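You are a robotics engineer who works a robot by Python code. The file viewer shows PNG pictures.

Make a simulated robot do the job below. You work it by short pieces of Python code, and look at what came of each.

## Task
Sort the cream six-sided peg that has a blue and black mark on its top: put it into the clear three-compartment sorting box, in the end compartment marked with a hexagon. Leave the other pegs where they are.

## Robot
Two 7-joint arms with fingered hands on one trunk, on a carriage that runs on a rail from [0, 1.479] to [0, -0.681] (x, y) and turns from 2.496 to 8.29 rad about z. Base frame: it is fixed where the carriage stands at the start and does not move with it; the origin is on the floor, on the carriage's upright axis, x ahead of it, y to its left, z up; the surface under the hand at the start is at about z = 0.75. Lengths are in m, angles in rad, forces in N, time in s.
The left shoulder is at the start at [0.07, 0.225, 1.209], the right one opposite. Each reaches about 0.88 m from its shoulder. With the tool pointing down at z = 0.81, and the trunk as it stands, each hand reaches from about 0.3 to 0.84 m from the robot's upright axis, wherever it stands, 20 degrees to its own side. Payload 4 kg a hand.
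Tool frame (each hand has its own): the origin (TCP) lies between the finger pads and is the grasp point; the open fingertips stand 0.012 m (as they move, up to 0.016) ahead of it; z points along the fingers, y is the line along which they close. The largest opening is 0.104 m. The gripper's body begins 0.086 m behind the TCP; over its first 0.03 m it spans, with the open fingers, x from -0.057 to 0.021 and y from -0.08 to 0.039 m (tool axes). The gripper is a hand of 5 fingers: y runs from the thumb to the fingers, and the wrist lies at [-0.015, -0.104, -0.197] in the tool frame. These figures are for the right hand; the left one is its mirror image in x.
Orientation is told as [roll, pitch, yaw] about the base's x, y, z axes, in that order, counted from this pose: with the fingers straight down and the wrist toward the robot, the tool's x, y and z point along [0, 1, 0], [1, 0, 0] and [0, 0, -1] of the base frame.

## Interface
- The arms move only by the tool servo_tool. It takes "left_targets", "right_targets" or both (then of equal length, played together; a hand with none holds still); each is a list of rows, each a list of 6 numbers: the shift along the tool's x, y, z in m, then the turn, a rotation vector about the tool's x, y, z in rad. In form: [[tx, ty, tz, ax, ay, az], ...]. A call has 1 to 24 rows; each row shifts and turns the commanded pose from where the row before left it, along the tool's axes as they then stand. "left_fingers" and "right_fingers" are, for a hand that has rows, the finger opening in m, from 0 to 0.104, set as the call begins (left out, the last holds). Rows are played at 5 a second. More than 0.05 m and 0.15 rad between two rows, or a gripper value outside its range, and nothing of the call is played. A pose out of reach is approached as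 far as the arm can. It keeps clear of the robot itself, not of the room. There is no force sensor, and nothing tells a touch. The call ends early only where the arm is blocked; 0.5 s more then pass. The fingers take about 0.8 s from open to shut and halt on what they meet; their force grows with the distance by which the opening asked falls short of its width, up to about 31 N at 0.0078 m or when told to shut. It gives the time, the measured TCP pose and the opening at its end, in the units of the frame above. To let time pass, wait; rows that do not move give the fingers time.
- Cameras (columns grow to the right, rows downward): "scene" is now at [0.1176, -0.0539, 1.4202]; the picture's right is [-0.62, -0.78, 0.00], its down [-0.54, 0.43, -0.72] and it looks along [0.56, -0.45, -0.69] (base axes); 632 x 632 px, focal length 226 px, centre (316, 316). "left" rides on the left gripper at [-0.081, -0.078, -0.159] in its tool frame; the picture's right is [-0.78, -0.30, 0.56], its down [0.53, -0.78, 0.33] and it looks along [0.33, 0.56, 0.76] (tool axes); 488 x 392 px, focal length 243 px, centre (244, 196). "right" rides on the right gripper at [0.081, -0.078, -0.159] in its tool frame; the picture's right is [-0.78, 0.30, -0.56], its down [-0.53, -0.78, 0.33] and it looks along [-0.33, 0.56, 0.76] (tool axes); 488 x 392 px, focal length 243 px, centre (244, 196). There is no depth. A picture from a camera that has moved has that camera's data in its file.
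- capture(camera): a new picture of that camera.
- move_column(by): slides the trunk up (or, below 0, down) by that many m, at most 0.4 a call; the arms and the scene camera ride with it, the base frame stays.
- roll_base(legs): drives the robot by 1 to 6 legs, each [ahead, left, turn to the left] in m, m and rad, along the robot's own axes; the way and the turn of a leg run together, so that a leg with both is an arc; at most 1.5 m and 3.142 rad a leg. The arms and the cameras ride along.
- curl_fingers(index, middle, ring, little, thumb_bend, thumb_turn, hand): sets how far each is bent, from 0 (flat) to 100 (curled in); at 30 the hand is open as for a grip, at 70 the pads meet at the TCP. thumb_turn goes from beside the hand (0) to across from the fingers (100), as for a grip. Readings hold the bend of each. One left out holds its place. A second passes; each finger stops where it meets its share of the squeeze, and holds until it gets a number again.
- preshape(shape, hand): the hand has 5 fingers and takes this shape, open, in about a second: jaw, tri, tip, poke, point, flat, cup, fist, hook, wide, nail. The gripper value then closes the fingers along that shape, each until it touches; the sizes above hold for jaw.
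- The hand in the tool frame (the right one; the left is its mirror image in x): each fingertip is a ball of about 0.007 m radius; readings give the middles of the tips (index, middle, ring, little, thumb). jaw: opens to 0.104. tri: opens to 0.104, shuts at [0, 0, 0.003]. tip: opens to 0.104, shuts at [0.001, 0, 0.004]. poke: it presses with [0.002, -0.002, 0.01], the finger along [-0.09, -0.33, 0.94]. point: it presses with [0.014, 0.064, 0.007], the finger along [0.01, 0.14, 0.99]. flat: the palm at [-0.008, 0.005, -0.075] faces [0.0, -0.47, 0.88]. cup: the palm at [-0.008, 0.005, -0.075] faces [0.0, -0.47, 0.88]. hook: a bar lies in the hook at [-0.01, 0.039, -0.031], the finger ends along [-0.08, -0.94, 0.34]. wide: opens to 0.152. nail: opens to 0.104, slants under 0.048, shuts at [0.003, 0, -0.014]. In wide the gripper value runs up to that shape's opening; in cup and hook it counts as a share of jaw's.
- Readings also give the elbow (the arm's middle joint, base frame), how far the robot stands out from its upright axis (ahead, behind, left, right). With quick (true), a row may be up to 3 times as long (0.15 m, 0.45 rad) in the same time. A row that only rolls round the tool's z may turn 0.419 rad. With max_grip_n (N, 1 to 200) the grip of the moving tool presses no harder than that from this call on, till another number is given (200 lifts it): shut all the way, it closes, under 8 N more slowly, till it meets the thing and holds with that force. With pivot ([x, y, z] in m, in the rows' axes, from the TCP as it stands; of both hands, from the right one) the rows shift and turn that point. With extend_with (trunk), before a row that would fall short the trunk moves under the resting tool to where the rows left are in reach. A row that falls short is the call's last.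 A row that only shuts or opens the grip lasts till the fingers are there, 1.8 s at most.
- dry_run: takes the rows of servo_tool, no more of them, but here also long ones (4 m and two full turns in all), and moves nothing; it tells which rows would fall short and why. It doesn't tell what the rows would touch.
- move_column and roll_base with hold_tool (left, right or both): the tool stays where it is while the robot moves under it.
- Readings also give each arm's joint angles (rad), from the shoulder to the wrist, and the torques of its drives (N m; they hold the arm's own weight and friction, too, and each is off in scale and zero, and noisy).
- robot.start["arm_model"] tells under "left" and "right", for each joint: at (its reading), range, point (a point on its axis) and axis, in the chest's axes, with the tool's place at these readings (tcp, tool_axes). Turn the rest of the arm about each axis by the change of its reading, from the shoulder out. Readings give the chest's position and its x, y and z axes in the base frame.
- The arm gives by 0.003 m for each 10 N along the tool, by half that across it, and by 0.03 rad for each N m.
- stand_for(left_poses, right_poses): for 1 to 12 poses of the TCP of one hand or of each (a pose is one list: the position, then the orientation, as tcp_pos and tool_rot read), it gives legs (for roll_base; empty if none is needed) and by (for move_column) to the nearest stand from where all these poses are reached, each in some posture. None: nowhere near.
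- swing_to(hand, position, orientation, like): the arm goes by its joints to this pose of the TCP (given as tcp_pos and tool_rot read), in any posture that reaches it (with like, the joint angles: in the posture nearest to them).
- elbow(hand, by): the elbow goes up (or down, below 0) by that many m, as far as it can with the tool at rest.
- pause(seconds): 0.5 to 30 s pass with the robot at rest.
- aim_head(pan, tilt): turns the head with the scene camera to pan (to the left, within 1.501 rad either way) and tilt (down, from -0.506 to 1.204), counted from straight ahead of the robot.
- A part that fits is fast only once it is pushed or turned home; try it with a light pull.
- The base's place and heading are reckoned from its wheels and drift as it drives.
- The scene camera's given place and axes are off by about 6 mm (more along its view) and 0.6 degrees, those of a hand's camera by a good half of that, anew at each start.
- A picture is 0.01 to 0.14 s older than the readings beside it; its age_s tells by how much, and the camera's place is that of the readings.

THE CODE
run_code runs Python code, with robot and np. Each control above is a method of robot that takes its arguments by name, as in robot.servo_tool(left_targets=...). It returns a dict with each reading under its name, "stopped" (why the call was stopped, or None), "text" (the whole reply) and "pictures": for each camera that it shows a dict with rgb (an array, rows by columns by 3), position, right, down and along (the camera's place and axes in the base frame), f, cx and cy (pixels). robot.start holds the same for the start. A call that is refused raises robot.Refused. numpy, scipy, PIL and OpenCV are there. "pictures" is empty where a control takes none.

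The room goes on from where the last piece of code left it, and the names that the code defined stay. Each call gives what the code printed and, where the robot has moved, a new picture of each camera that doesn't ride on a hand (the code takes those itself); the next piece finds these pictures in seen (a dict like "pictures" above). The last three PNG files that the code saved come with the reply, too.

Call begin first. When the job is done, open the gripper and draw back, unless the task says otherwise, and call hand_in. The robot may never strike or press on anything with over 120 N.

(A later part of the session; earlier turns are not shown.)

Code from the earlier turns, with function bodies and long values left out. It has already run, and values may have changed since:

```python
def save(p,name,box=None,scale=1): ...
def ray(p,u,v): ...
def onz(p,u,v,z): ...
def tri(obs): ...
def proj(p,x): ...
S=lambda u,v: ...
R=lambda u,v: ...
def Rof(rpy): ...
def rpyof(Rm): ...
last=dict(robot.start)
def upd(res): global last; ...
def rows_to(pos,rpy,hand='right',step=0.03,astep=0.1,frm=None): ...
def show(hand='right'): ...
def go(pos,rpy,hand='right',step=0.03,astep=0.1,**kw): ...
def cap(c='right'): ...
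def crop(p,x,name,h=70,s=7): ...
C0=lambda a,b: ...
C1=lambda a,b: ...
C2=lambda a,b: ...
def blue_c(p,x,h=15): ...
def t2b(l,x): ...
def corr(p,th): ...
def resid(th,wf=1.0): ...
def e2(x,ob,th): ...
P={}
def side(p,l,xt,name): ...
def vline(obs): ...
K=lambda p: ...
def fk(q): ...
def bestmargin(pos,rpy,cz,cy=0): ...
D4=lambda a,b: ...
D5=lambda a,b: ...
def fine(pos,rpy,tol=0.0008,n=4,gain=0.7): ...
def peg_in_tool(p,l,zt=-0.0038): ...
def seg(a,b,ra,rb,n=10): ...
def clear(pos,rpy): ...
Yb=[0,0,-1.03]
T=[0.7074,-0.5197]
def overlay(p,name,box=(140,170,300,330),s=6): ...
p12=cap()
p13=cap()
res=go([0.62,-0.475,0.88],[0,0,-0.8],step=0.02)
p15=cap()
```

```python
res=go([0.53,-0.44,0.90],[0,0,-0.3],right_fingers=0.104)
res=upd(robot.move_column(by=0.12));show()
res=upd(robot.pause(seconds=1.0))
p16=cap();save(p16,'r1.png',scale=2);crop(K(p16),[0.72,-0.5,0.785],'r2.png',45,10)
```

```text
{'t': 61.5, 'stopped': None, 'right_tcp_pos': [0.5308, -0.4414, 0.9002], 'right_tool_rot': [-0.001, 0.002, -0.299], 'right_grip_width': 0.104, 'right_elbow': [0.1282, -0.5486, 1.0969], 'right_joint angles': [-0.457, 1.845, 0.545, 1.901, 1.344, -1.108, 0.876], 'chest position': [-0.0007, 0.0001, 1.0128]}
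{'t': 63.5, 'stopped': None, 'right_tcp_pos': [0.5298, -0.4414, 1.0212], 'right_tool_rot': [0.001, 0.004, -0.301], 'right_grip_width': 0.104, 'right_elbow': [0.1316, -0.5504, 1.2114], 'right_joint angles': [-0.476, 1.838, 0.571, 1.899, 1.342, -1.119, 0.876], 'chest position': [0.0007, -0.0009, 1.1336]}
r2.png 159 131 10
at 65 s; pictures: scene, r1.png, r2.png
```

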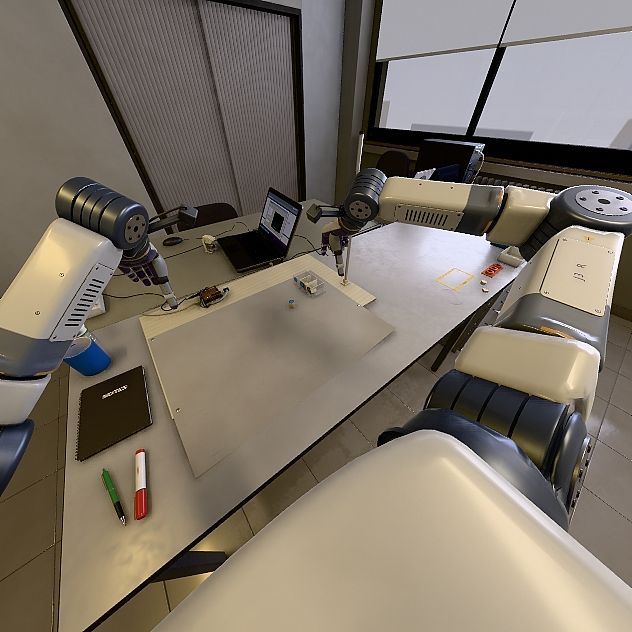

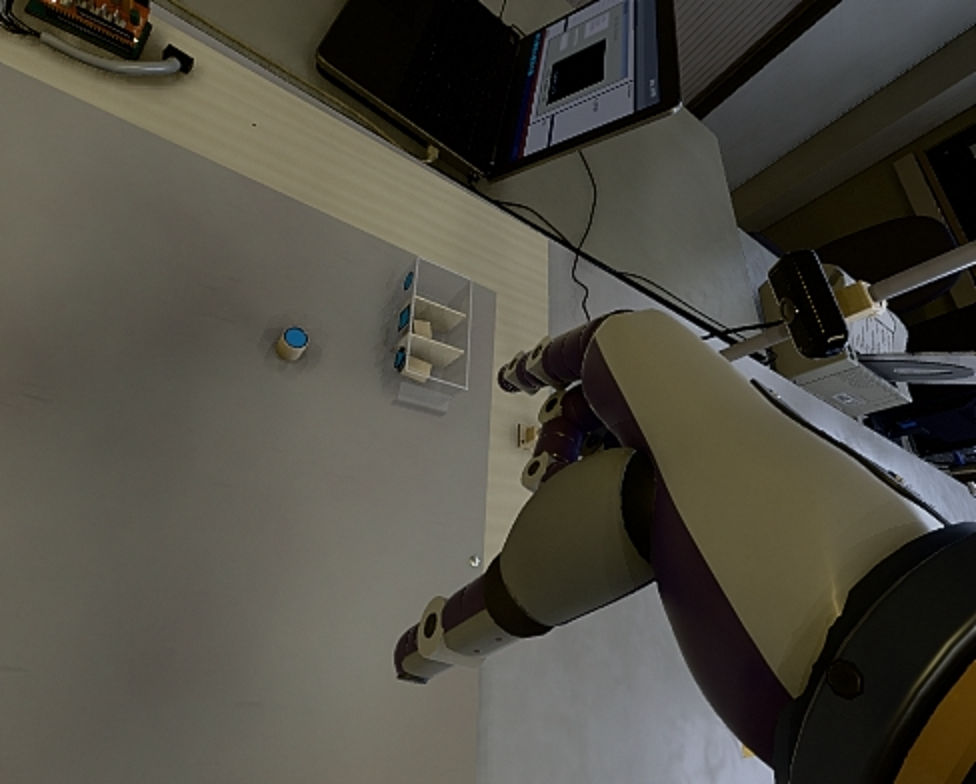

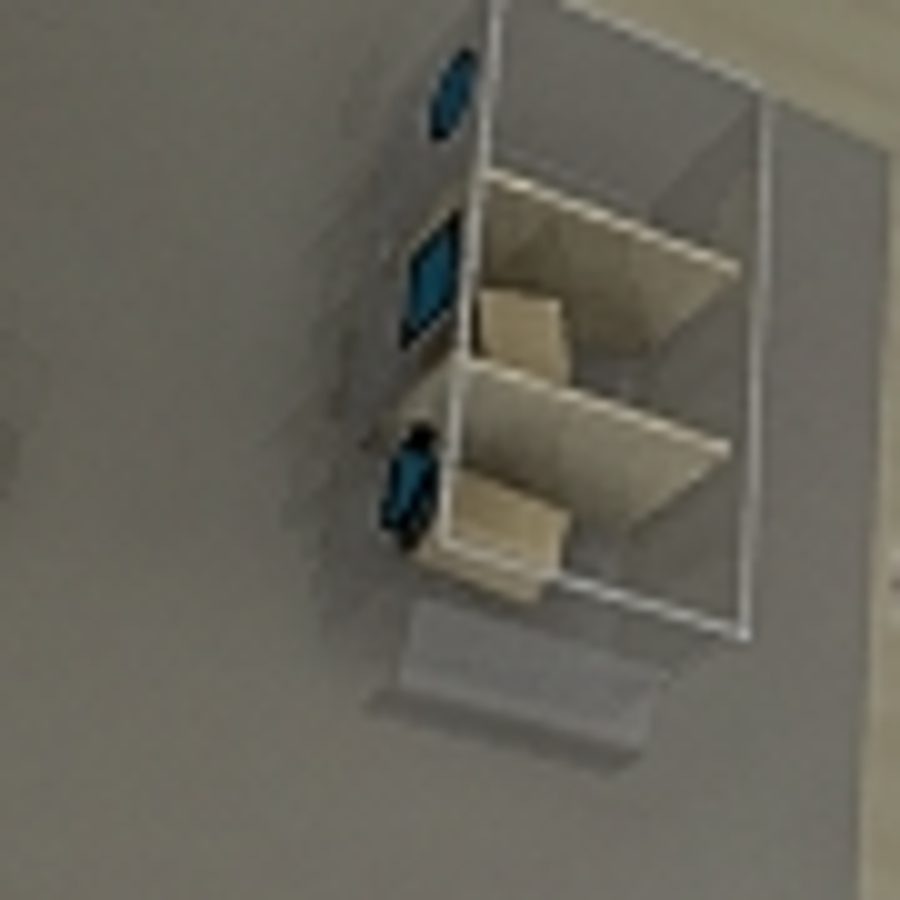

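Request:
hand_in()

```text
Handed in.
```

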